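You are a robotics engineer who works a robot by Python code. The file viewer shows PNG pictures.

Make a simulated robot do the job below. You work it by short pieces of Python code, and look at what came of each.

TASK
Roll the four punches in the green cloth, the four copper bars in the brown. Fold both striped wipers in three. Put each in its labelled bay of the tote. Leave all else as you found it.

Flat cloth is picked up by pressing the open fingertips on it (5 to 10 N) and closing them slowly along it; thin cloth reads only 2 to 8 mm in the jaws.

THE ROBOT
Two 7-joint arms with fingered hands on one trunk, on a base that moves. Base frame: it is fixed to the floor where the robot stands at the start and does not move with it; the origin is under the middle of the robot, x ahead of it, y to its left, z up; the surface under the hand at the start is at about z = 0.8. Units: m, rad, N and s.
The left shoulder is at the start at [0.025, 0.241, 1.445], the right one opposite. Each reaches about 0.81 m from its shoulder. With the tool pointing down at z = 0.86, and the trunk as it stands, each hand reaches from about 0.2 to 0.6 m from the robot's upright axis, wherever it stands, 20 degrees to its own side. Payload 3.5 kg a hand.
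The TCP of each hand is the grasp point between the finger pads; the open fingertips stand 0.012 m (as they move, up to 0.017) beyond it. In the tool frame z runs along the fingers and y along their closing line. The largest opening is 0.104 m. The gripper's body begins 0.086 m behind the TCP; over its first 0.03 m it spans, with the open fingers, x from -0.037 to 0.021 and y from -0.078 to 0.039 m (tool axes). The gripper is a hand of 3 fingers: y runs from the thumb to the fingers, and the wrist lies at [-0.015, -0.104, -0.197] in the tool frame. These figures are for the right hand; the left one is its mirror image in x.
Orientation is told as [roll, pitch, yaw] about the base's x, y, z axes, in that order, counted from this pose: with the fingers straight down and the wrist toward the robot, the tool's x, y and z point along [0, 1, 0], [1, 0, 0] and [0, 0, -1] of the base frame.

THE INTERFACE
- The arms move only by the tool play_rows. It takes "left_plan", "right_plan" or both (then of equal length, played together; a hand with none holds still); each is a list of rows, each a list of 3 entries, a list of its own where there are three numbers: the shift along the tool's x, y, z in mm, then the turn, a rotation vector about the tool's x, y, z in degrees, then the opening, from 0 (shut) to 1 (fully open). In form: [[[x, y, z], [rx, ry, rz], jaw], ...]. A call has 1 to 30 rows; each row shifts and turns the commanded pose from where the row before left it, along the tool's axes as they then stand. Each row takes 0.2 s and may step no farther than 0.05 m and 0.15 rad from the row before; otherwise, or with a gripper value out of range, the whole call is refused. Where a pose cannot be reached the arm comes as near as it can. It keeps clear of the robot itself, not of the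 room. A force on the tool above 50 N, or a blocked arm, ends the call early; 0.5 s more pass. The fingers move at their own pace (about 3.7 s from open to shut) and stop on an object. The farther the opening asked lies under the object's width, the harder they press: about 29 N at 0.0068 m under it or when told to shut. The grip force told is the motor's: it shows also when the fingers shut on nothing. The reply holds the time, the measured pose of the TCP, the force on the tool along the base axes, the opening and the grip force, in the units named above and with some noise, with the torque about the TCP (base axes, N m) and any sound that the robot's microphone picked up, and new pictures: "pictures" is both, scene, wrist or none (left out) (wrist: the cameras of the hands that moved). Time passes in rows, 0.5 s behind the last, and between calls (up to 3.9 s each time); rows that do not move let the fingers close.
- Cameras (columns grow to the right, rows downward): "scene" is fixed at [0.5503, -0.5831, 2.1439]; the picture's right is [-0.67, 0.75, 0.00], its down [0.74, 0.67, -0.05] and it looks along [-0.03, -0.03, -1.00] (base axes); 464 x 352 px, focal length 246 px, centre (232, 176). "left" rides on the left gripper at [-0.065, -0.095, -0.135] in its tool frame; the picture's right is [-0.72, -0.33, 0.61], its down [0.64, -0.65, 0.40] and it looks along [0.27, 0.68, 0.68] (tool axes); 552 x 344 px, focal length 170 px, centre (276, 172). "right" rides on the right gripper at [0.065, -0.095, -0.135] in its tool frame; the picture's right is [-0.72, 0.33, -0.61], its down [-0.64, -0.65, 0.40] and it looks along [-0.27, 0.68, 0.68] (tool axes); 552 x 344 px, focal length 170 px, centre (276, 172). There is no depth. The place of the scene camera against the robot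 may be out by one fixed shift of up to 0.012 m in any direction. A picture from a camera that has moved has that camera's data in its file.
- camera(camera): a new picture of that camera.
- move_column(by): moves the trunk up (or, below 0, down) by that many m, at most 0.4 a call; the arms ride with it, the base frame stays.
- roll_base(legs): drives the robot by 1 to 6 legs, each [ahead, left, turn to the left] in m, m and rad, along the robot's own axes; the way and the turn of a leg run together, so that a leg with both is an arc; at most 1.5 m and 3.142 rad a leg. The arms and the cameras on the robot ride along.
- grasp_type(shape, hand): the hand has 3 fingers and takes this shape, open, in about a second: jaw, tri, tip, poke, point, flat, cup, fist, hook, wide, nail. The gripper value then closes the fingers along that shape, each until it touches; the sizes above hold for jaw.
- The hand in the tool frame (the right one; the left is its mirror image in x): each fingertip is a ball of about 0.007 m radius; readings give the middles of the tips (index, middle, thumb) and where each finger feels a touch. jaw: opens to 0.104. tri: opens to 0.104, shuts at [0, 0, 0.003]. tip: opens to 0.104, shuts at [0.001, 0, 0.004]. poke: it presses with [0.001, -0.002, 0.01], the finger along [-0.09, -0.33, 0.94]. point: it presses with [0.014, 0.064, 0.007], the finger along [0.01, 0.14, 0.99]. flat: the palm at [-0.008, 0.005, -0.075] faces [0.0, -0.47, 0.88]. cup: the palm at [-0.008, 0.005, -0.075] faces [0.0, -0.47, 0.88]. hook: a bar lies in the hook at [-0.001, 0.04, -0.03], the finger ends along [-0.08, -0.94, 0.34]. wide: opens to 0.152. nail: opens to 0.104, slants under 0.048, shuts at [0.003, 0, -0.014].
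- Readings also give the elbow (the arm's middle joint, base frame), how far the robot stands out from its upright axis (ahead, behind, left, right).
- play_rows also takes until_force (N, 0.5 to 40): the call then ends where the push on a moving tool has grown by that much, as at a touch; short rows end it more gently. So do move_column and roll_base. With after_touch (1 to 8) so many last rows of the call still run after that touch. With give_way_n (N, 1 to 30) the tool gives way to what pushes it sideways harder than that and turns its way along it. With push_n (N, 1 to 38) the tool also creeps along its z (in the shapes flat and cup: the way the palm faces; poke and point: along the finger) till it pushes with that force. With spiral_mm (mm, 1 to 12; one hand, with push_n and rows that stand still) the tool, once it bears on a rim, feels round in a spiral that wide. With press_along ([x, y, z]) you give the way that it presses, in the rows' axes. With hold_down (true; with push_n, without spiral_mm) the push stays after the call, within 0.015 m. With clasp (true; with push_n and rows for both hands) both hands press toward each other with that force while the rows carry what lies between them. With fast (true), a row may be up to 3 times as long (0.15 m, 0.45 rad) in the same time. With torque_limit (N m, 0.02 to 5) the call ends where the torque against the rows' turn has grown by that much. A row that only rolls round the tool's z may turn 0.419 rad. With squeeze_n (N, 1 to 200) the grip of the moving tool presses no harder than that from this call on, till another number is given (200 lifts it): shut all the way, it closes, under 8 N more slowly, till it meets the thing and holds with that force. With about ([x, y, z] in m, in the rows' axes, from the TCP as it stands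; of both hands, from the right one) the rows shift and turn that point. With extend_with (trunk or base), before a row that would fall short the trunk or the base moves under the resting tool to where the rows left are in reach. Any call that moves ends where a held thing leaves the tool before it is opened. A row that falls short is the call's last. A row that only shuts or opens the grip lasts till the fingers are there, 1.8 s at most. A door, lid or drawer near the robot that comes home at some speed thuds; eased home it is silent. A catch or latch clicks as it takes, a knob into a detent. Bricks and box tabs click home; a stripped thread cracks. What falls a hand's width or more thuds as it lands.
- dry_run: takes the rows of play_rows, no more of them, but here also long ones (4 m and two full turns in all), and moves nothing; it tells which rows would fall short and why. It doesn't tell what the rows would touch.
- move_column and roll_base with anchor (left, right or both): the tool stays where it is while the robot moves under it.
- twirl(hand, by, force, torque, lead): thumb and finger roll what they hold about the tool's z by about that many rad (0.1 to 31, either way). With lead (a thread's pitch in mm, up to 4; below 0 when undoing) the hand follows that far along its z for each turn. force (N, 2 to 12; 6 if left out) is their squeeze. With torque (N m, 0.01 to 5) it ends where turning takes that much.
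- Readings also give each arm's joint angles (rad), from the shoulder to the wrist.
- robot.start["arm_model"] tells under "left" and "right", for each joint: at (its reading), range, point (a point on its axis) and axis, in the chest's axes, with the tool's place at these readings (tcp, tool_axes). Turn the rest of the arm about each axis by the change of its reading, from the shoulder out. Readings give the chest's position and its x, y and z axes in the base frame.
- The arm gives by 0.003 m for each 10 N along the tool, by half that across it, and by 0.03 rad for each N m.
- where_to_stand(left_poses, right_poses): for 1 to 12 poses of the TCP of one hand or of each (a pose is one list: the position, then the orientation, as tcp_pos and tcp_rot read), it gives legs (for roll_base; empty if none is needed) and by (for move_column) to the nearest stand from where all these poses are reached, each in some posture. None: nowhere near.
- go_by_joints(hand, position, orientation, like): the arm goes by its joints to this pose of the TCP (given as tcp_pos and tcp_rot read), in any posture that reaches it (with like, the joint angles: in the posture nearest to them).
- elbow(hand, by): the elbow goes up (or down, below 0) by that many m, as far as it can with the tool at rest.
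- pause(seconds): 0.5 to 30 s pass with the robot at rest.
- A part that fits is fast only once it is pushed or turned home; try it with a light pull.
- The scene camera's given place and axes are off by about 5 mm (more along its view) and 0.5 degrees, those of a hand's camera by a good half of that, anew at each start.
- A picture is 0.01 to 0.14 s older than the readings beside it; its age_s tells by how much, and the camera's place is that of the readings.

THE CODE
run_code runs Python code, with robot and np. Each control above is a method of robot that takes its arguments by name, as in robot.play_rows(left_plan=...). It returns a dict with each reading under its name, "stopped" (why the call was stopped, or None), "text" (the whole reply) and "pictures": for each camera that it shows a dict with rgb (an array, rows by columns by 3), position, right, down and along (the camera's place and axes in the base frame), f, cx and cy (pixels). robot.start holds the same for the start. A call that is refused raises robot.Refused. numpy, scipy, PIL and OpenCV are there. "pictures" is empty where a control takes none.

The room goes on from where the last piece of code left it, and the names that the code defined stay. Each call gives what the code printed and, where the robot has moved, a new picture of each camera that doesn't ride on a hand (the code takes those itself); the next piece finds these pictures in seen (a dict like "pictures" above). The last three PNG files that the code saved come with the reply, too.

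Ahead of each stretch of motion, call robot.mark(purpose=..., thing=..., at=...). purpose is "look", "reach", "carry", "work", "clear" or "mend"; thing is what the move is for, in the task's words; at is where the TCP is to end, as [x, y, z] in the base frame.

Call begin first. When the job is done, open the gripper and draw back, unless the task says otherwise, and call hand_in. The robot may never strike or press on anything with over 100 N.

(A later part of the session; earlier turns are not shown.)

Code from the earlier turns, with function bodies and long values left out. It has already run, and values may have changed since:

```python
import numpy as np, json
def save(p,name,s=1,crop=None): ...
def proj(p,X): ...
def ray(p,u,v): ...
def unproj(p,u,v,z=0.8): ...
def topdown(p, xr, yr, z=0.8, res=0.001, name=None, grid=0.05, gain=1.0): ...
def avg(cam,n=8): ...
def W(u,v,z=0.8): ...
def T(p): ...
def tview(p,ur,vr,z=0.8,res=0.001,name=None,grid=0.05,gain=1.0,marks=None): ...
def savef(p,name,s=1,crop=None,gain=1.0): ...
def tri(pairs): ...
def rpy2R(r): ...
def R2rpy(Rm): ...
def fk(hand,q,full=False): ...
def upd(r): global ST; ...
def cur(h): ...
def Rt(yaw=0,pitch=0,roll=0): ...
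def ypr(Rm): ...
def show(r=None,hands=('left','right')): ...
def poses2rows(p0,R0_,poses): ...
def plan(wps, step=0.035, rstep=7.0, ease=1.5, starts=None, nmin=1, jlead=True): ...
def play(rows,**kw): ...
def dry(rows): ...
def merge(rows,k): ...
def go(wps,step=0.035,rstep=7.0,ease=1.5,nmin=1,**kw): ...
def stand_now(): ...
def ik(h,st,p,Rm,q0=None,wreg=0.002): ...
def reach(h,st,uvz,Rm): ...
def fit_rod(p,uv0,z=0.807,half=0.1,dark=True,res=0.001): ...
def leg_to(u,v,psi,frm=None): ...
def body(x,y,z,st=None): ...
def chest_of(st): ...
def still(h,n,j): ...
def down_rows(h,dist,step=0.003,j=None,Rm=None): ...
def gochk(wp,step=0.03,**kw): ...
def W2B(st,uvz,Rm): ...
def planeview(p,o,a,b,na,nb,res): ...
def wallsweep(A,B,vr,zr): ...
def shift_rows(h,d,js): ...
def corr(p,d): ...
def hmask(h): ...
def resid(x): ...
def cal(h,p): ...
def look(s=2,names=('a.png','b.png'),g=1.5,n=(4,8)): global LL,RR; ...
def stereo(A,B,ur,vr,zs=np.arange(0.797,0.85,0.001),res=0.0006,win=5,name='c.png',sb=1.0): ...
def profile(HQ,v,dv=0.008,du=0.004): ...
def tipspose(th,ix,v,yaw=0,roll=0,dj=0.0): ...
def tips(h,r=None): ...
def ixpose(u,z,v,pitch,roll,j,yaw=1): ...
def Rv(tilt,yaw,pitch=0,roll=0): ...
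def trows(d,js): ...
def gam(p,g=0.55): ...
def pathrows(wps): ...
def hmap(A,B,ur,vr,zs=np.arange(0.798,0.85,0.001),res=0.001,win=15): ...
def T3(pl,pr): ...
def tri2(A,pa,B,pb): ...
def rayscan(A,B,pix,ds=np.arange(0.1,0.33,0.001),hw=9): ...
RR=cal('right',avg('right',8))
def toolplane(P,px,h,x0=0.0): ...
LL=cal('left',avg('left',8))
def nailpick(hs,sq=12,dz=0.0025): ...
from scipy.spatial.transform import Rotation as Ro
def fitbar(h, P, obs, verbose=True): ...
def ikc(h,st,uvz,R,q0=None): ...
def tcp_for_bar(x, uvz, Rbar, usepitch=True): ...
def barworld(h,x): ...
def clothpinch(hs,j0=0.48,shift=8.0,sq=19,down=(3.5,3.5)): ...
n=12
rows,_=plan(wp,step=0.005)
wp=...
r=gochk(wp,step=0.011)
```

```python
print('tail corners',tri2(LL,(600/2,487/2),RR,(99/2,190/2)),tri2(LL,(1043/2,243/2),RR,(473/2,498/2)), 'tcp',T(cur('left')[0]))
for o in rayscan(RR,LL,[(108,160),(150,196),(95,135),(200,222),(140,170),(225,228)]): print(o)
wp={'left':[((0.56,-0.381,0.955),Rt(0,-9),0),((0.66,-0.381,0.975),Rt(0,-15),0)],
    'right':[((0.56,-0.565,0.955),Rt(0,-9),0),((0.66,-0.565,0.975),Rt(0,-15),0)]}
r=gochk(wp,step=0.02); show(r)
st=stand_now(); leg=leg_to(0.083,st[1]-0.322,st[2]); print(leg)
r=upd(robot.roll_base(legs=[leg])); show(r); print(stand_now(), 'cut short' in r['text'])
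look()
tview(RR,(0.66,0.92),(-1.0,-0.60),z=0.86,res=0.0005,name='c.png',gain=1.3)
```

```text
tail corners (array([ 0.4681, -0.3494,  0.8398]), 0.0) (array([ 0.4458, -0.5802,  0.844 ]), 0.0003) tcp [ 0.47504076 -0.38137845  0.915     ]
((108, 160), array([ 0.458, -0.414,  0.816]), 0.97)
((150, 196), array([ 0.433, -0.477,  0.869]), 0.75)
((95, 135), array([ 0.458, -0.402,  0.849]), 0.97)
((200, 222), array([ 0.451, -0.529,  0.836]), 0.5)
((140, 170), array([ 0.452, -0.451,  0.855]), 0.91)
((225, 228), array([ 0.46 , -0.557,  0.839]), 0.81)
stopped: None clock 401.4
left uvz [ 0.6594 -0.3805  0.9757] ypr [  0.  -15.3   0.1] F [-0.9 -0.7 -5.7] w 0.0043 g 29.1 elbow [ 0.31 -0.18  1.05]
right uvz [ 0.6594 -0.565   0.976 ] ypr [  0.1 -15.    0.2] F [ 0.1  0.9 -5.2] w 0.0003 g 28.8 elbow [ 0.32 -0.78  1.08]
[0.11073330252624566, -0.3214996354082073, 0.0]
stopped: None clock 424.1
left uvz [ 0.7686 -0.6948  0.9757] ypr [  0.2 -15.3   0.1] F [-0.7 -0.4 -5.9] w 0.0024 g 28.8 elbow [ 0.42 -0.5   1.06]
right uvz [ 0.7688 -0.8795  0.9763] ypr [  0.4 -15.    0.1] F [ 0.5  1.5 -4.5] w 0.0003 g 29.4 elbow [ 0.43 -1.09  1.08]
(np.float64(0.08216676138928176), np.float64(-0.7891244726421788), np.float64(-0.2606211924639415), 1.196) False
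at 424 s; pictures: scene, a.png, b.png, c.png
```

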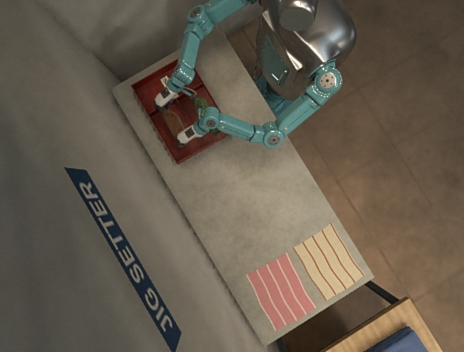

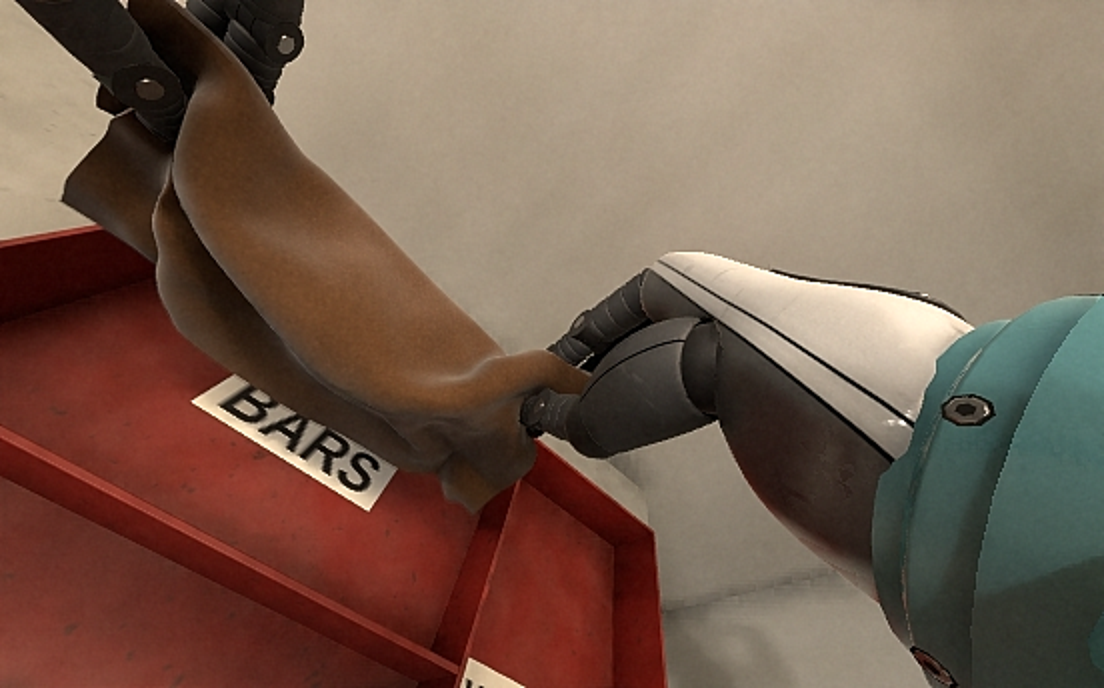

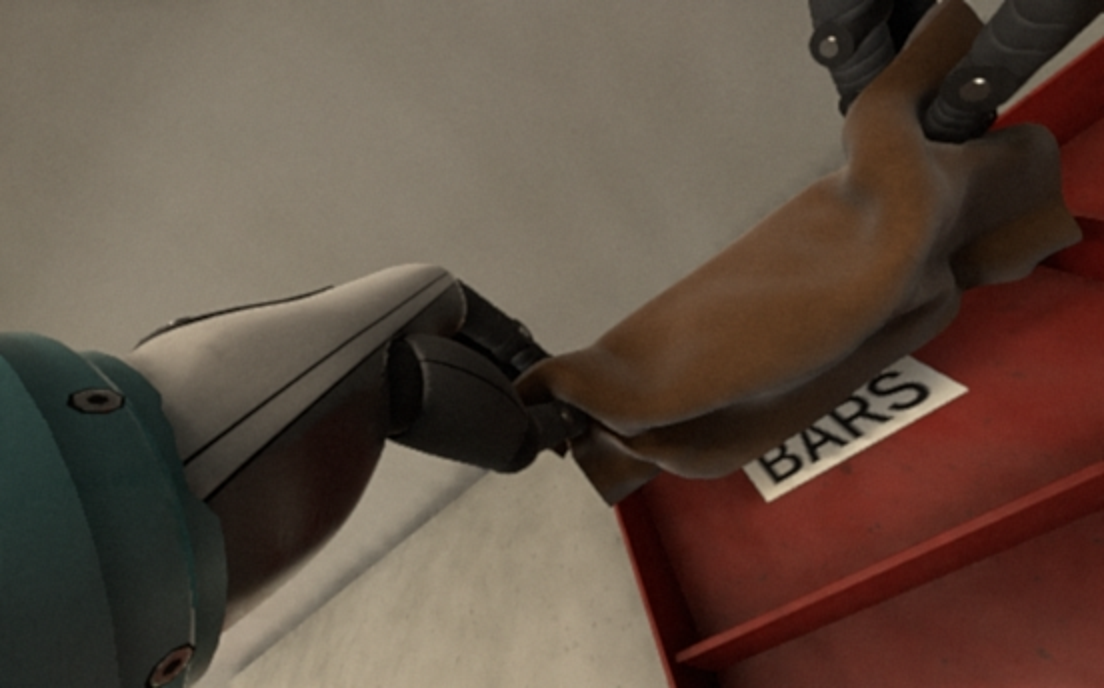

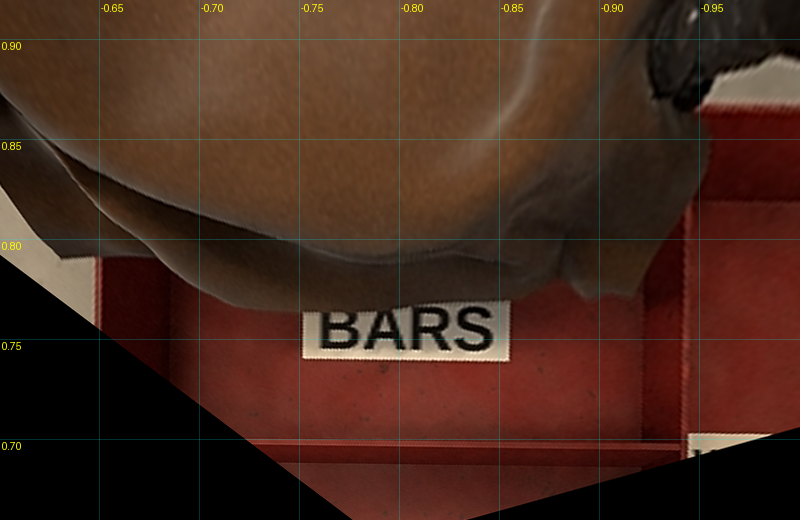

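```python
robot.mark(purpose='carry',thing='brown roll into the BARS bay',at=list(W(0.772,-0.893,0.826)))
pts=[(0.815,0.945,-17),(0.836,0.908,-18),(0.827,0.888,-17),(0.806,0.873,-15),(0.792,0.864,-13)]
wp={'left':[((u,-0.703,z),Rt(0,t),0) for u,z,t in pts],'right':[((u,-0.887,z),Rt(0,t),0) for u,z,t in pts]}
r=gochk(wp,step=0.011); show(r)
look()
```

```text
stopped: None clock 428.5
left uvz [ 0.7922 -0.7032  0.864 ] ypr [  0.1 -13.1   0.1] F [-0.3 -0.6 -5.4] w 0.0024 g 29.5 elbow [ 0.41 -0.54  1.03]
right uvz [ 0.7919 -0.8869  0.863 ] ypr [ -0.1 -13.   -0.1] F [ 0.8  0.7 -4.5] w 0.0003 g 28.8 elbow [ 0.42 -1.06  1.05]
at 429 s; pictures: scene, a.png, b.png
```

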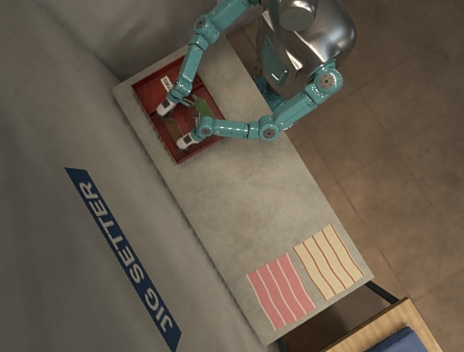

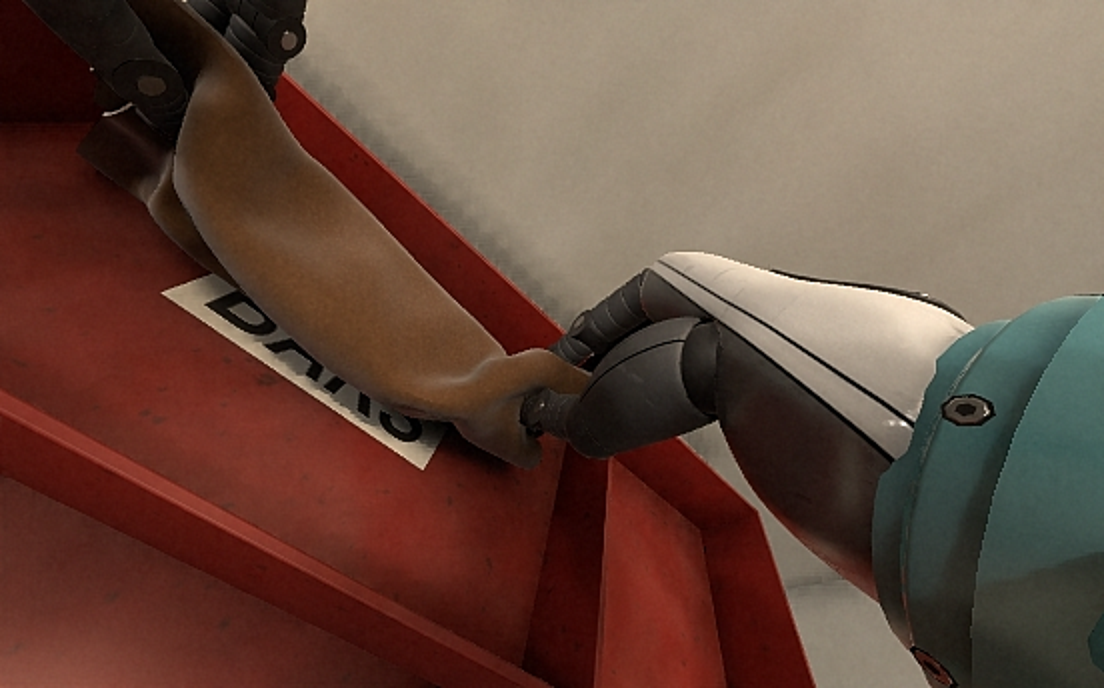

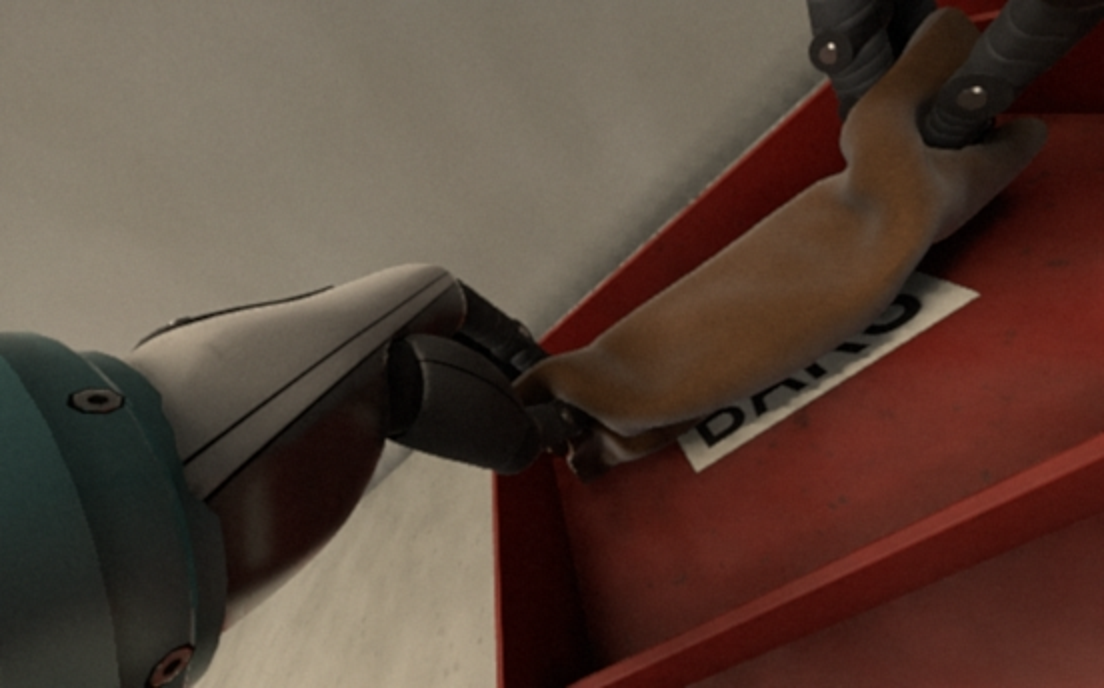

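```python
pts=[(0.779,0.853,-11,0.0),(0.770,0.840,-9,0.002),(0.768,0.826,-8,0.006)]
wp={'left':[((u,-0.703+d,z),Rt(0,t),0) for u,z,t,d in pts],'right':[((u,-0.887-d,z),Rt(0,t),0) for u,z,t,d in pts]}
r=gochk(wp,step=0.007); show(r)
robot.mark(purpose='clear',thing='brown roll',at=list(W(0.755,-0.90,0.915)))
seq=[(0.769,0.826,0,0.07),(0.770,0.826,0,0.13),(0.771,0.826,0,0.19),(0.772,0.827,0.001,0.24),(0.773,0.830,0.002,0.29),(0.773,0.837,0.004,0.33),(0.773,0.849,0.006,0.36),(0.773,0.866,0.008,0.38),(0.771,0.886,0.008,0.38),(0.765,0.905,0.008,0.38),(0.755,0.917,0.008,0.38)]
rows=pathrows({'left':[((u,-0.697+d,z),Rt(0,-8),j) for u,z,d,j in seq],'right':[((u,-0.893-d,z),Rt(0,-8),j) for u,z,d,j in seq]})
t=dry(rows)['text']; print(t[:100]); assert t.startswith('every')
r=play(rows); show(r)
look()
tview(RR,(0.66,0.92),(-1.0,-0.60),z=0.815,res=0.0004,name='c.png',gain=1.4)
```

```text
stopped: None clock 430.7
left uvz [ 0.7672 -0.697   0.8291] ypr [-0.2 -8.2 -0.2] F [-0.7  0.4 -0.7] w 0.0024 g 29.1 elbow [ 0.4  -0.53  1.02]
right uvz [ 0.7681 -0.8936  0.8284] ypr [-0.1 -8.2  0.2] F [1.1 1.3 0.6] w 0.0003 g 29.5 elbow [ 0.41 -1.07  1.03]
every row is in reach
left fingertips at the last pose, as now bent (base frame): [[0.53, -0.89, 0.9
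stopped: None clock 434.1
left uvz [ 0.7561 -0.689   0.9142] ypr [ 0.3 -7.7  0.1] F [-0.8  1.  -0.3] w 0.0383 g 0.2 elbow [ 0.41 -0.5   1.04]
right uvz [ 0.7549 -0.9007  0.9154] ypr [ 0.1 -8.  -0.1] F [0.9 0.5 0.5] w 0.0386 g 0.0 elbow [ 0.42 -1.1   1.06]
at 434 s; pictures: scene, a.png, b.png, c.png
```

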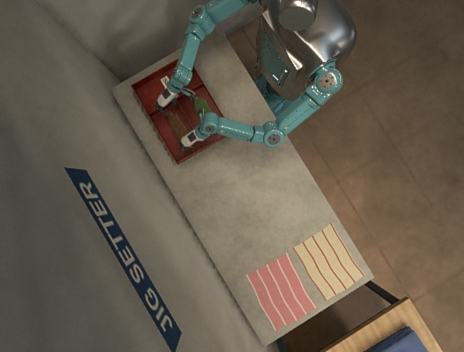

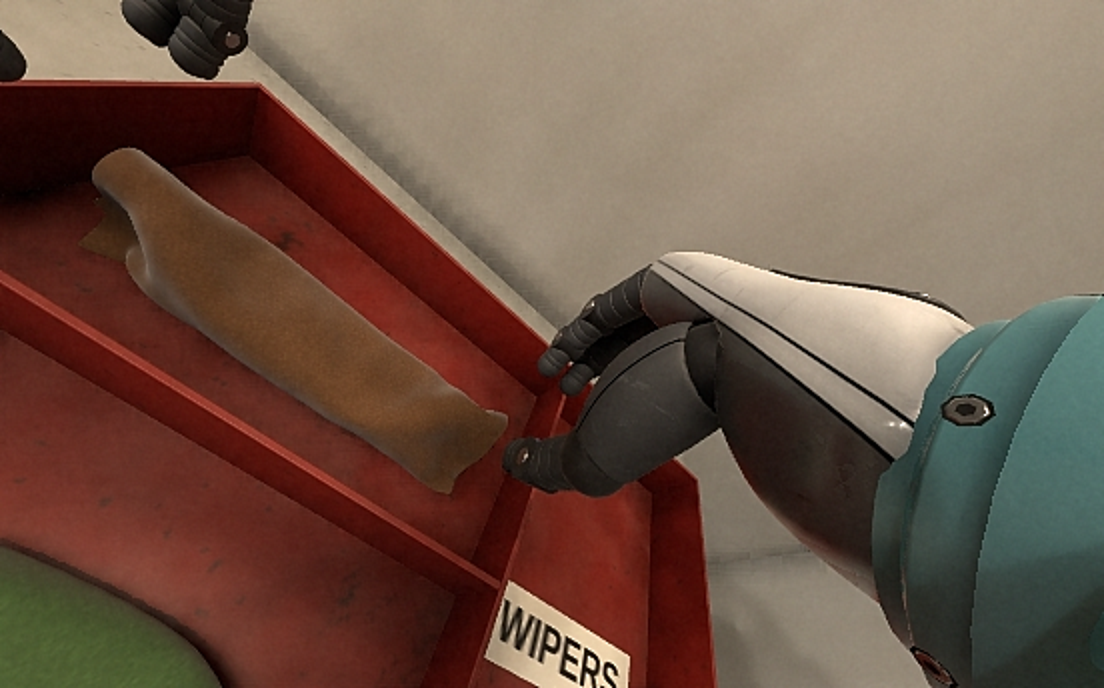

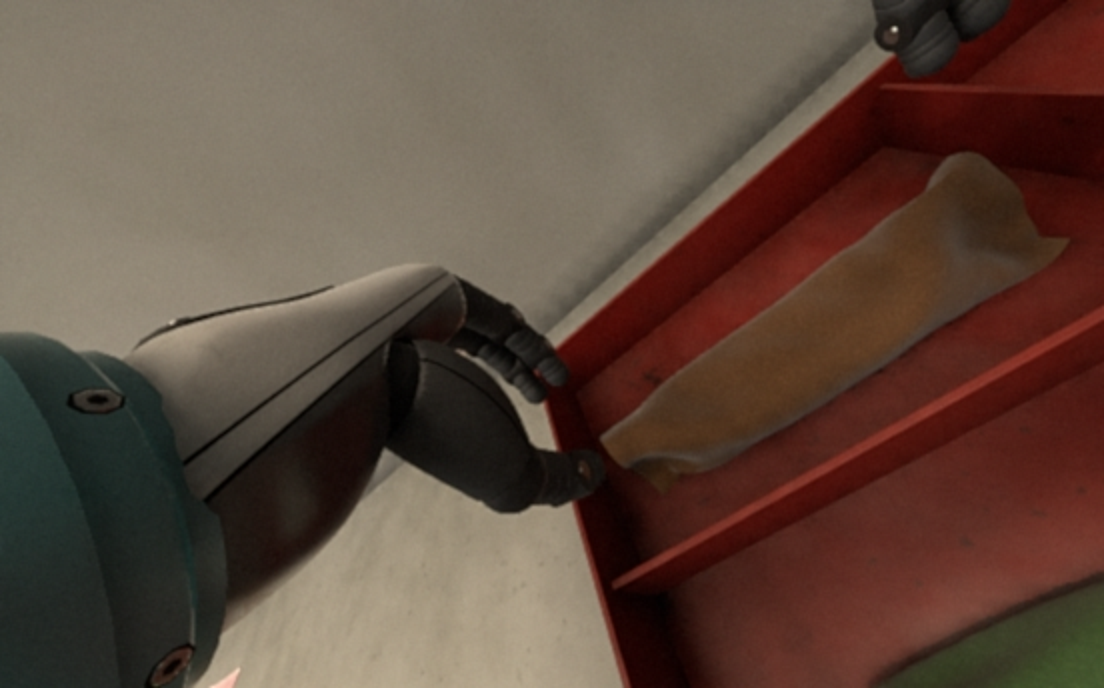

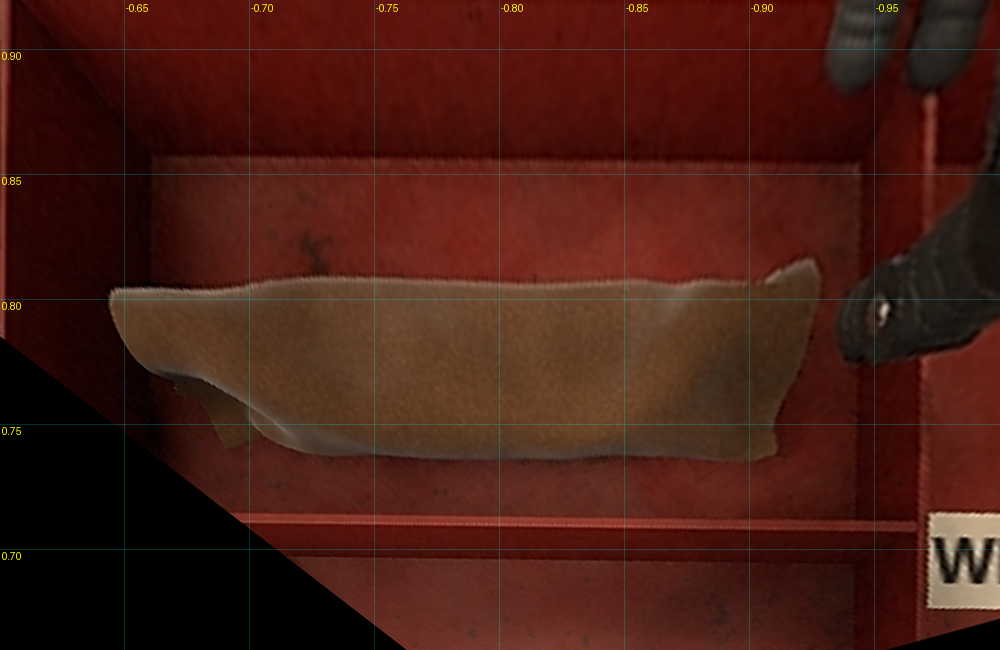

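```python
S=avg('scene',8)
tview(S,(0.26,1.0),(-0.05,0.65),z=0.802,res=0.0008,name='a.png')
tview(RR,(0.5,0.92),(-1.2,-0.9),z=0.803,res=0.0005,name='b.png',gain=1.3)
import itertools
def wr(h,st,uvz,R): return reach(h,st,uvz,R)[0]
def best(tasks,su=0.08,cz=1.196,yl=0,yr=0,psis=range(0,50,5),far='right'):
    out=[]
    for psi in psis:
        for sv in np.arange(-0.5,0.5,0.02)+tasks[0][2]:
            st=(su,sv,psi,cz); m=0; mn=9
            for un,uf,v,z in tasks:
                a=wr('left',st,(un if far=='right' else uf,v,z),Rt(yl)); b=wr('right',st,(uf if far=='right' else un,v,z),Rt(yr))
                m=max(m,a,b); mn=min(mn,a,b)
            out.append((round(m,3),round(mn,3),psi,round(sv,3)))
    return sorted(out)[:3]
for yl,yr in ((0,0),(-15,15),(-20,0),(0,20)):
    print(yl,yr)
    print('  bay ',best([(0.62,0.78,-0.975,0.92),(0.62,0.78,-1.09,1.01),(0.62,0.78,-1.08,0.82),(0.62,0.78,-0.96,1.14)],yl=yl,yr=yr))
    print('  pink',best([(0.673,0.838,0.068,0.812)],yl=yl,yr=yr))
    print('  cream',best([(0.373,0.537,0.068,0.812)],su=0.0,yl=yl,yr=yr))
```

```text
0 0
  bay  [(np.float64(0.554), np.float64(0.479), 20, np.float64(-1.055)), (np.float64(0.555), np.float64(0.473), 25, np.float64(-1.095)), (np.float64(0.558), np.float64(0.468), 30, np.float64(-1.135))]
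  pink [(np.float64(0.583), np.float64(0.583), 20, np.float64(0.048)), (np.float64(0.586), np.float64(0.583), 25, np.float64(-0.012)), (np.float64(0.589), np.float64(0.578), 25, np.float64(0.008))]
  cream [(np.float64(0.405), np.float64(0.401), 25, np.float64(0.008)), (np.float64(0.405), np.float64(0.403), 20, np.float64(0.048)), (np.float64(0.408), np.float64(0.398), 30, np.float64(-0.012))]
-15 15
  bay  [(np.float64(0.549), np.float64(0.479), 20, np.float64(-1.055)), (np.float64(0.55), np.float64(0.48), 15, np.float64(-1.015)), (np.float64(0.551), np.float64(0.47), 25, np.float64(-1.095))]
  pink [(np.float64(0.581), np.float64(0.58), 20, np.float64(0.048)), (np.float64(0.584), np.float64(0.582), 25, np.float64(-0.012)), (np.float64(0.585), np.float64(0.584), 15, np.float64(0.108))]
  cream [(np.float64(0.396), np.float64(0.396), 25, np.float64(0.008)), (np.float64(0.397), np.float64(0.395), 20, np.float64(0.048)), (np.float64(0.4), np.float64(0.399), 30, np.float64(-0.032))]
-20 0
  bay  [(np.float64(0.554), np.float64(0.479), 20, np.float64(-1.055)), (np.float64(0.555), np.float64(0.473), 25, np.float64(-1.095)), (np.float64(0.556), np.float64(0.481), 15, np.float64(-1.015))]
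  pink [(np.float64(0.583), np.float64(0.582), 20, np.float64(0.048)), (np.float64(0.585), np.float64(0.584), 15, np.float64(0.108)), (np.float64(0.586), np.float64(0.586), 25, np.float64(-0.012))]
  cream [(np.float64(0.403), np.float64(0.396), 20, np.float64(0.048)), (np.float64(0.403), np.float64(0.401), 15, np.float64(0.088)), (np.float64(0.404), np.float64(0.394), 25, np.float64(0.028))]
0 20
  bay  [(np.float64(0.554), np.float64(0.471), 25, np.float64(-1.095)), (np.float64(0.554), np.float64(0.48), 20, np.float64(-1.055)), (np.float64(0.556), np.float64(0.478), 25, np.float64(-1.115))]
  pink [(np.float64(0.583), np.float64(0.581), 20, np.float64(0.048)), (np.float64(0.583), np.float64(0.582), 25, np.float64(-0.012)), (np.float64(0.588), np.float64(0.576), 20, np.float64(0.028))]
  cream [(np.float64(0.401), np.float64(0.394), 25, np.float64(0.008)), (np.float64(0.401), np.float64(0.397), 30, np.float64(-0.032)), (np.float64(0.404), np.float64(0.395), 20, np.float64(0.028))]
at 434 s; pictures: a.png, b.png
```

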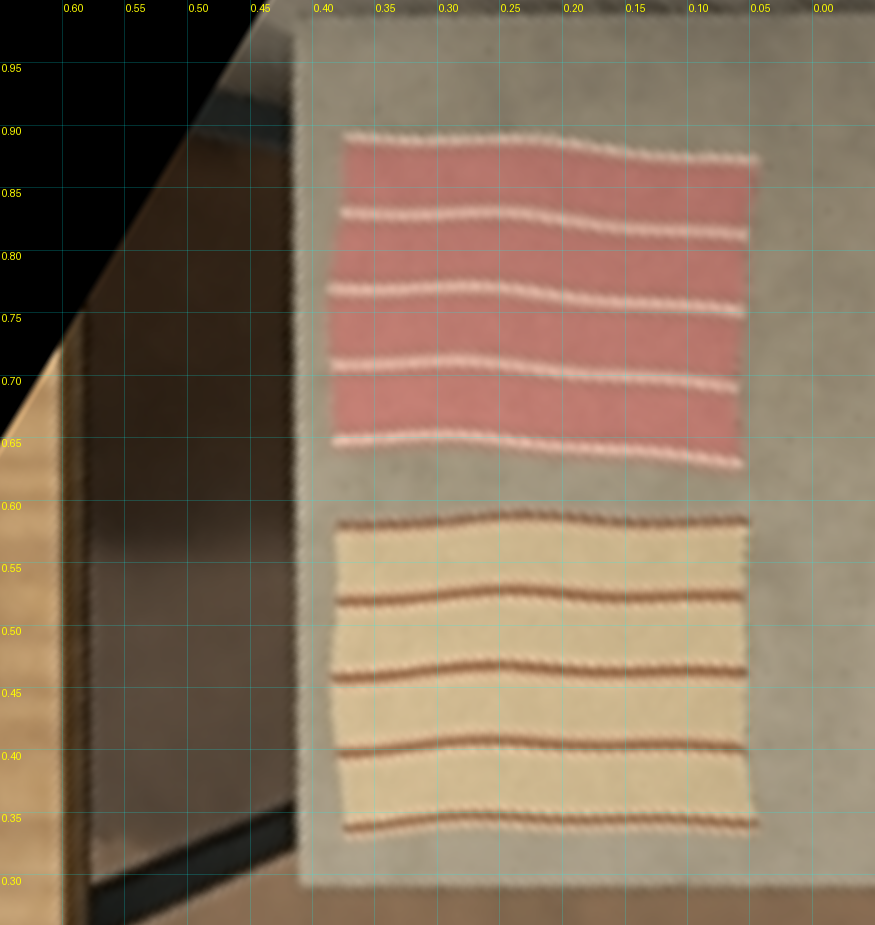

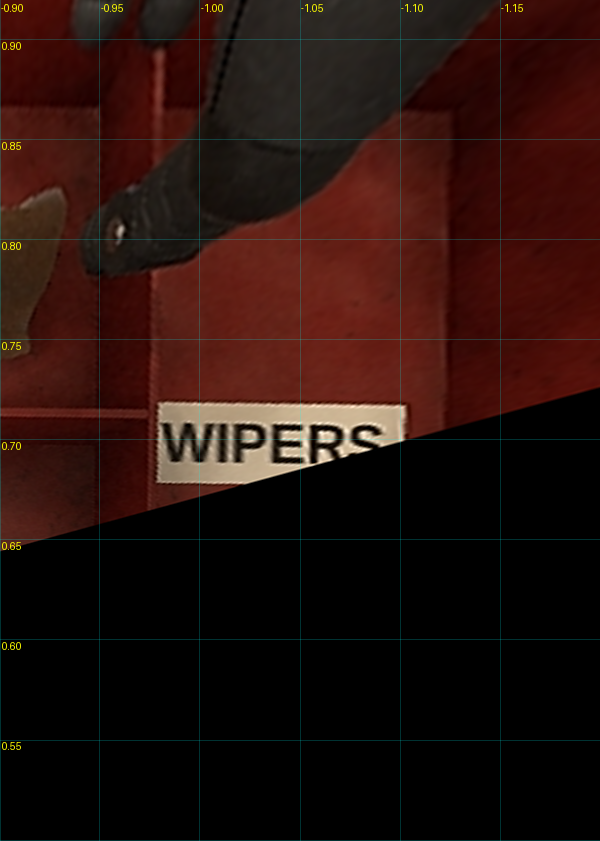

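```python
def campose(h,uvz,R):
    p0,R0=cur(h); P=LL if h=='left' else RR
    p=np.array(W(*uvz)); M=R@R0.T
    return dict(position=p+M@(np.array(P['position'])-p0),right=M@np.array(P['right']),down=M@np.array(P['down']),along=M@np.array(P['along']),f=P['f'],cx=P['cx'],cy=P['cy'])
def up(P,px,z):
    d=np.array(P['along'])+np.array(P['right'])*(px[0]/2-P['cx'])/P['f']+np.array(P['down'])*(px[1]/2-P['cy'])/P['f']
    return np.round(T(P['position']+d*(z-P['position'][2])/d[2]),3)
P=campose('left',(0.3604,-0.3099,0.8507),Rt(-59.9))
print('foot end',up(P,(742,228),0.02),up(P,(700,120),0.02),' base rim',[up(P,px,0.08) for px in [(808,400),(850,290),(900,520),(1050,590)]],'base at 0.045,-0.472')
def equiv(st,uvz,R):
    s0=stand_now(); d=np.radians(s0[2]-st[2]); c,s=np.cos(d),np.sin(d)
    du,dv=uvz[0]-st[0],uvz[1]-st[1]
    return (s0[0]+c*du-s*dv,s0[1]+s*du+c*dv,uvz[2]+s0[3]-st[3]),Ro.from_euler('z',d).as_matrix()@R
def dryseq(st,seq):
    # seq: list of {hand:(uvz,R,j)} ; long rows
    wps={h:[equiv(st,s[h][0],s[h][1])+(s[h][2],) for s in seq] for h in seq[0]}
    rows=pathrows(wps)
    return robot.dry_run(left_plan=rows['left'],right_plan=rows['right'])['text']
def pair(un,v,z,yl=0,yr=0,pt=0,j=0,sep=0.16,rl=0):
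    return {'left':((un,v,z),Rt(yl,pt,rl),j),'right':((un+sep,v,z),Rt(yr,pt,rl),j)}
st=(0.075,-1.035,18,1.196)
for yl,yr in ((0,0),(-15,15),(-15,0),(0,15),(-25,25)):
    seq=[{'left':((0.60,-0.93,0.92),Rt(yl),0),'right':((0.78,-1.10,0.92),Rt(yr),0)},pair(0.62,-1.03,0.92,yl,yr),pair(0.62,-0.96,1.14,yl,yr),pair(0.62,-1.09,1.01,yl,yr),pair(0.62,-0.975,0.92,yl,yr),pair(0.62,-1.08,0.822,yl,yr),pair(0.62,-1.08,0.822,yl,yr,j=0.5)]
    print(yl,yr,dryseq(st,seq)[:420].split('left fingertips')[0])
```

```text
foot end [ 0.328 -1.144  0.02 ] [ 0.384 -1.797  0.02 ]  base rim [array([ 0.278, -0.544,  0.08 ]), array([ 0.146, -0.789,  0.08 ]), array([ 0.196, -0.314,  0.08 ]), array([ 0.064, -0.234,  0.08 ])] base at 0.045,-0.472
0 0 left hand would fall short: row 6 (row 6: joint 2 at its end (1 is at the shoulder); short by 0.003 m and 0.0 rad; the last pose is in reach with the trunk moved by -0.25 m; with extend_with the robot looks for a place from which the rows are in reach)

-15 15 every row is in reach

-15 0 every row is in reach

0 15 left hand would fall short: row 6 (row 6: joint 2 at its end (1 is at the shoulder); short by 0.003 m and 0.0 rad; the last pose is in reach with the trunk moved by -0.25 m; with extend_with the robot looks for a place from which the rows are in reach)

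-25 25 every row is in reach
at 434 s; pictures: scene
```

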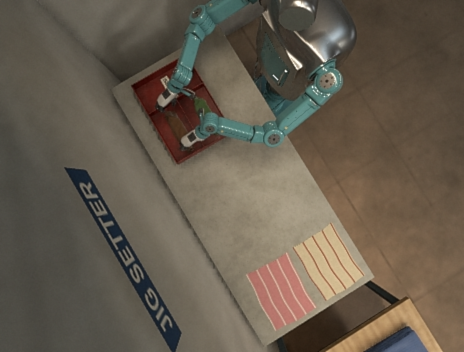

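```python
def short(t): return t.split('left fingertips')[0][:500]
for st in [(-0.02,0.04,20,1.196),(0.0,0.04,20,1.196),(-0.04,0.04,20,1.196)]:
  for yl,yr in ((-15,8),(-8,4)):
    seq=[pair(0.368,0.074,0.895,yl,yr,j=0.48,sep=0.17),pair(0.368,0.074,0.812,yl,yr,j=0.48,sep=0.17),pair(0.376,0.074,0.812,yl,yr,j=0,sep=0.15),
         pair(0.385,0.085,0.90,yl,yr,sep=0.155),pair(0.40,0.09,1.0,yl,yr,pt=-5,sep=0.155),pair(0.43,0.09,1.10,yl,yr,pt=-12,sep=0.155),pair(st[0]+0.55,0.10,1.19,yl,yr,pt=-18,sep=0.155)]
    print(st,yl,yr,short(dryseq(st,seq)))
st=(0.078,0.04,20,1.196)
for yl,yr in ((-15,8),(-8,4)):
    seq=[{'left':((0.60,0.14,0.92),Rt(yl),0),'right':((0.78,0.0,0.92),Rt(yr),0)},pair(0.657,0.078,0.87,yl,yr,j=0.48,sep=0.17),pair(0.657,0.078,0.81,yl,yr,j=0.48,sep=0.17),pair(0.665,0.078,0.81,yl,yr,j=0,sep=0.154),pair(0.63,0.10,1.19,yl,yr,pt=-18,sep=0.155)]
    print('pink',yl,yr,short(dryseq(st,seq)))
```

```text
(-0.02, 0.04, 20, 1.196) -15 8 every row is in reach

(-0.02, 0.04, 20, 1.196) -8 4 every row is in reach

(0.0, 0.04, 20, 1.196) -15 8 every row is in reach

(0.0, 0.04, 20, 1.196) -8 4 every row is in reach

(-0.04, 0.04, 20, 1.196) -15 8 every row is in reach

(-0.04, 0.04, 20, 1.196) -8 4 every row is in reach

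pink -15 8 every row is in reach

pink -8 4 every row is in reach
at 434 s; pictures: scene
```

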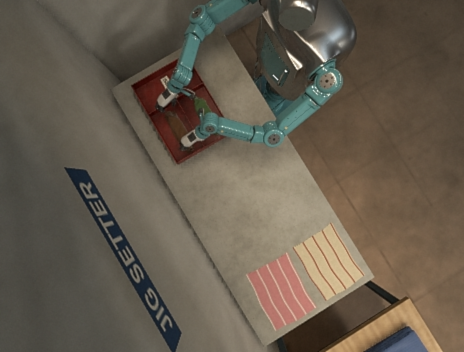

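```python
stC=(0.0,0.04,20,1.196)
YL,YR=-12,5
robot.mark(purpose='reach',thing='cream striped wiper, short edge',at=list(W(0.538,0.07,0.812)))
a=equiv(stC,(0.368,0.074,0.895),Rt(YL)); b=equiv(stC,(0.538,0.070,0.895),Rt(YR))
print(a[0],b[0])
wp={'left':[((0.60,-0.76,0.915),Rt(-12,-4),0.44),(a[0],a[1],0.48)],'right':[((0.69,-0.94,0.912),Rt(-6,-4),0.44),(b[0],b[1],0.48)]}
r=gochk(wp,step=0.03); show(r)
s0=stand_now()
mid=(0.03,-0.55,s0[2]); l1=leg_to(*mid); l2=leg_to(stC[0],stC[1],stC[2],frm=mid+(s0[3],)); print(l1,l2)
r=upd(robot.roll_base(legs=[l1,l2])); show(r); print(stand_now(),'cut short' in r['text'])
look()
tview(RR,(0.30,0.66),(0.0,0.42),z=0.801,res=0.0004,name='c.png',gain=1.0,grid=0.02)
```

```text
(np.float64(0.4391714486083112), np.float64(-0.8846632255314798), 0.8950000000000002) (np.float64(0.5972679016688435), np.float64(-0.9472851987491847), 0.8950000000000002)
stopped: None clock 437.6
left uvz [ 0.4378 -0.8837  0.8955] ypr [-32.3   0.1   0.2] F [-0.2  1.3 -0.4] w 0.0483 g 0.1 elbow [ 0.36 -0.57  0.97]
right uvz [ 0.5975 -0.9474  0.8956] ypr [-14.9   0.4  -0.1] F [0.2 0.2 0.3] w 0.0486 g 0.1 elbow [ 0.36 -1.17  1.02]
[-0.05325392294584909, 0.23888470880557414, 0.0] [0.07194895510022621, 0.589476778798575, 0.3536145483078355]
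stopped: None clock 442.6
left uvz [0.3671 0.0582 0.8955] ypr [-11.8   0.1   0.1] F [-1.4  0.7  0.2] w 0.0483 g 0.0 elbow [0.18 0.33 0.97]
right uvz [0.5387 0.0543 0.8956] ypr [ 5.5  0.4 -0.1] F [-0.2  0.6 -0.2] w 0.0486 g 0.1 elbow [ 0.39 -0.24  1.02]
(np.float64(0.006860579841577605), np.float64(0.02157087027074566), np.float64(20.25126787321953), 1.196) False
at 443 s; pictures: scene, a.png, b.png, c.png
```

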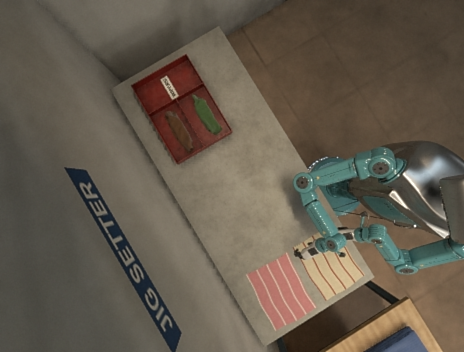

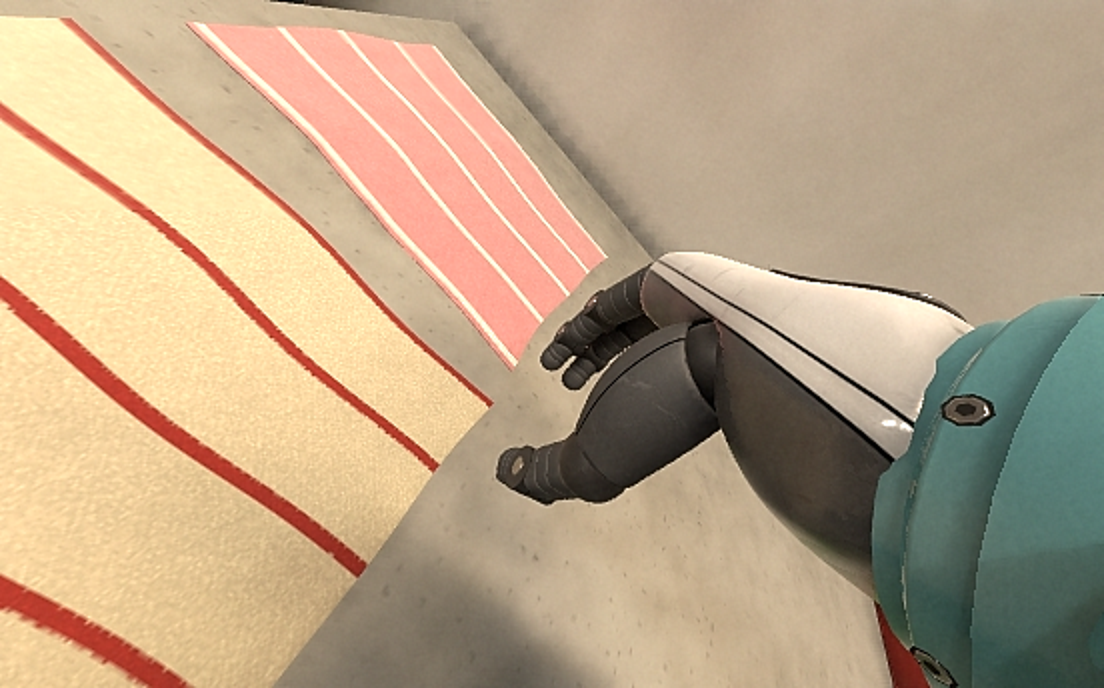

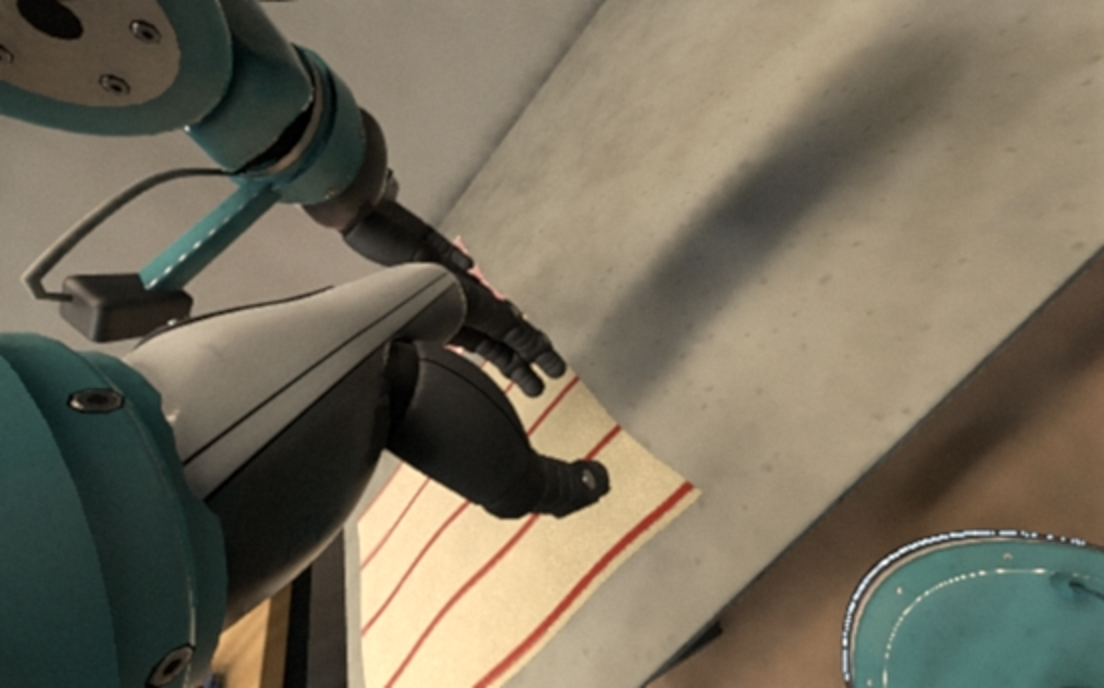

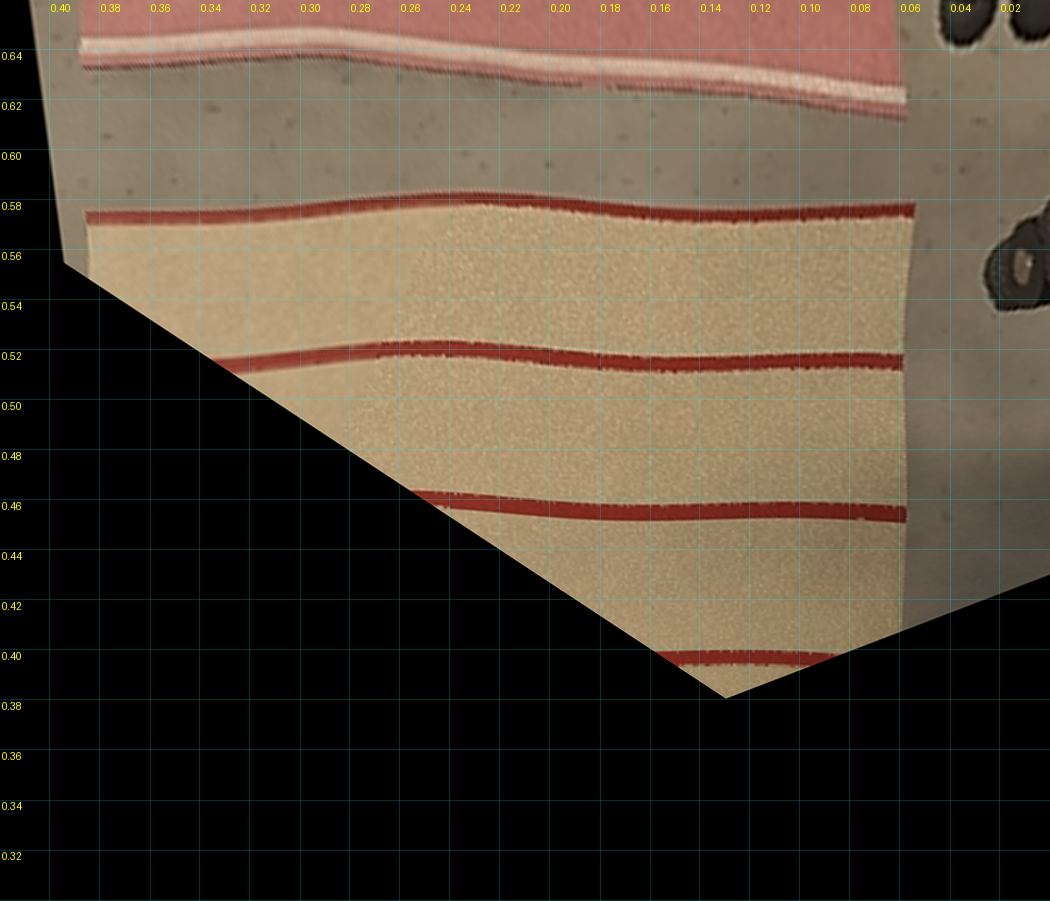

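```python
print('near corner',up(LL,(700,490),0.801),'stripe ends',up(LL,(620,425),0.801),up(LL,(578,377),0.801))
print('pink corners',up(RR,(513,371),0.801),up(RR,(607,257),0.801),up(RR,(187,22),0.801),up(RR,(436,46),0.801),'stripes',up(RR,(543,321),0.801),up(RR,(570,296),0.801),up(RR,(590,272),0.801))
wp={'left':[((0.368,0.072,0.85),Rt(YL),0.48),((0.3675,0.0745,0.821),Rt(YL),0.48)],'right':[((0.537,0.070,0.85),Rt(YR),0.48),((0.5365,0.0735,0.821),Rt(YR),0.48)]}
r=gochk(wp,step=0.018); show(r); tips('left'); tips('right')
look()
```

```text
near corner [0.327 0.05  0.801] stripe ends [0.394 0.059 0.801] [0.455 0.059 0.801]
pink corners [0.614 0.057 0.801] [0.868 0.046 0.801] [0.635 0.388 0.801] [0.891 0.377 0.801] stripes [0.684 0.063 0.801] [0.745 0.055 0.801] [0.809 0.053 0.801]
stopped: None clock 444.2
left uvz [0.3675 0.0747 0.8211] ypr [-11.8   0.1   0.2] F [-0.7  1.  -0.1] w 0.0483 g 0.0 elbow [0.14 0.35 0.95]
right uvz [0.5368 0.0735 0.8212] ypr [ 4.9 -0.2 -0.1] F [-0.   0.4  0.7] w 0.0486 g 0.1 elbow [ 0.37 -0.22  0.99]
left index [0.3975 0.0623 0.8169] thumb [0.3365 0.0813 0.8186] touch []
right index [0.5686 0.0823 0.8173] thumb [0.5041 0.0706 0.8183] touch []
at 444 s; pictures: scene, a.png, b.png
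```

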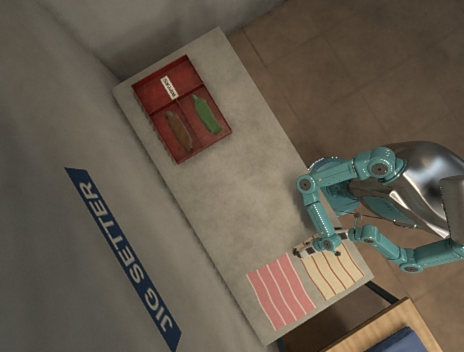

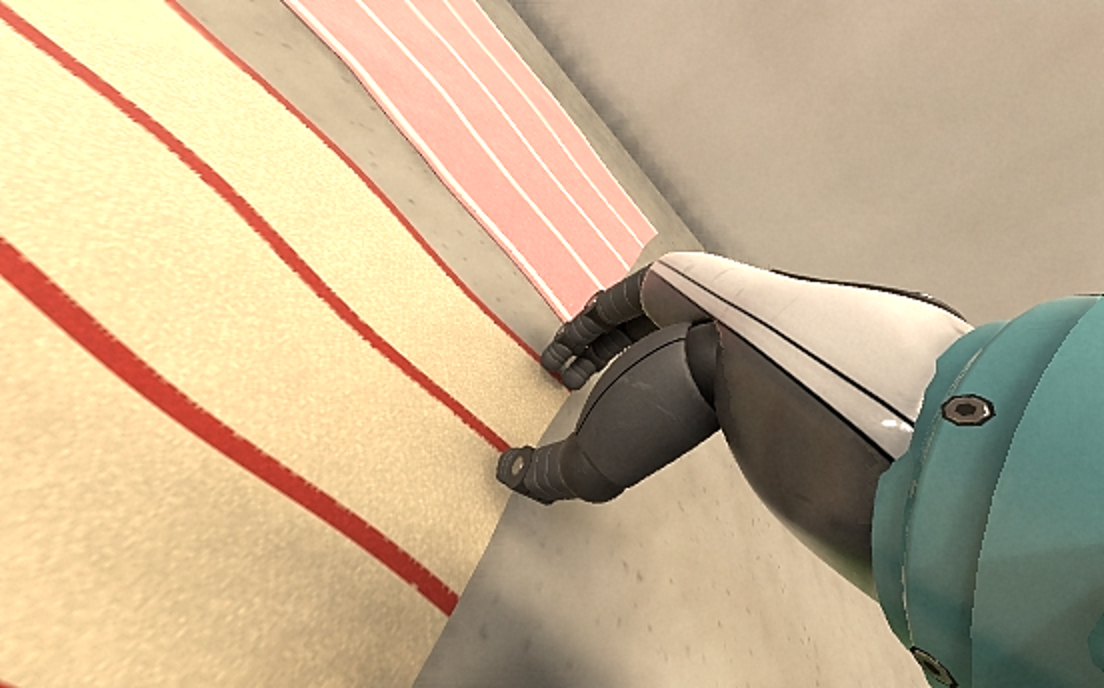

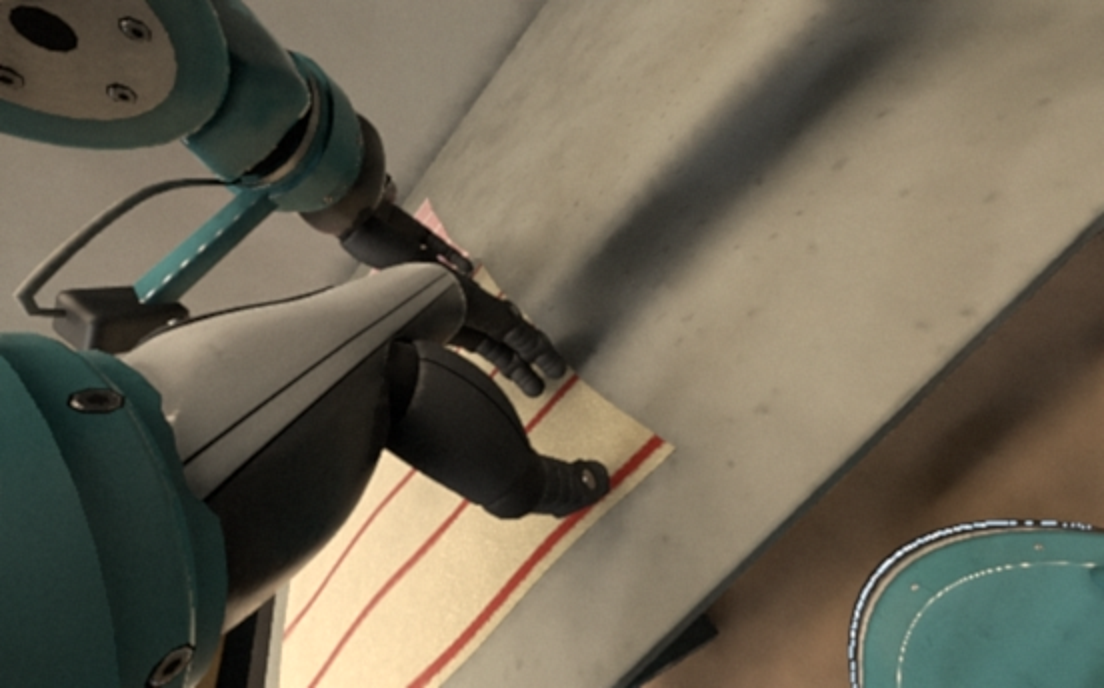

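```python
def edgepinch(j0=0.48,sq=16,dx=(0,0),shift=(8,-8)):
    hs=('left','right')
    rows={h:[[[x,0,3.0],[0,0,0],j0],[[0,0,3.5],[0,0,0],j0]]+still(h,3,j0) for h,x in zip(hs,dx)}
    r=play(rows,push_n=9); show(r)
    js=np.linspace(j0,0.22,8)[1:]
    rows={h:[[[0,s/7,0],[0,0,0],float(j)] for j in js]+[[[0,0,0],[0,0,0],j] for j in (0.16,0.10,0.05,0,0,0)] for h,s in zip(hs,shift)}
    r=play(rows,push_n=8.5,squeeze_n=sq); show(r)
    return r
r=edgepinch(dx=(3,0))
robot.mark(purpose='carry',thing='cream striped wiper',at=list(W(0.62,-0.96,1.15)))
pl=T(cur('left')[0]); pr=T(cur('right')[0])
wp={'left':[((pl[0],pl[1]+0.004,0.84),None,0),((pl[0]+0.002,pl[1]+0.012,0.885),None,0)],'right':[((pr[0],pr[1]+0.004,0.84),None,0),((pr[0]+0.002,pr[1]+0.012,0.885),None,0)]}
r=gochk(wp,step=0.014); show(r)
look()
```

```text
stopped: None clock 445.8
left uvz [0.3685 0.0768 0.8125] ypr [-11.9  -0.2   0. ] F [-2.5  1.1  9.5] w 0.05 g 0.0 elbow [0.14 0.35 0.94]
right uvz [0.5369 0.0742 0.8126] ypr [ 4.9 -0.2  0. ] F [ 0.  -0.7  9.1] w 0.0491 g 0.1 elbow [ 0.37 -0.22  0.99]
stopped: stopped in row 4 (left hand): the held thing left the tool; the commanded pose is now the measured one clock 447.1
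left uvz [0.3725 0.0764 0.8128] ypr [-11.8  -0.7   0. ] F [-1.   0.5  3.2] w 0.0332 g 0.0 elbow [0.14 0.35 0.94]
right uvz [0.5334 0.0741 0.8111] ypr [ 4.9 -0.2 -0.1] F [0.1 1.  0.6] w 0.0221 g 9.8 elbow [ 0.37 -0.22  0.99]
stopped: stopped in row 3 (right hand): the held thing left the tool; the commanded pose is now the measured one clock 448.2
left uvz [0.3726 0.0803 0.8341] ypr [-11.8  -0.5   0.1] F [-1.5  1.  -0.6] w 0.0065 g 0.0 elbow [0.14 0.35 0.95]
right uvz [0.5328 0.0775 0.8355] ypr [ 5.  -0.1 -0.1] F [-0.2 -0.3  0.3] w 0.0022 g 0.1 elbow [ 0.37 -0.22  0.99]
at 448 s; pictures: scene, a.png, b.png
```

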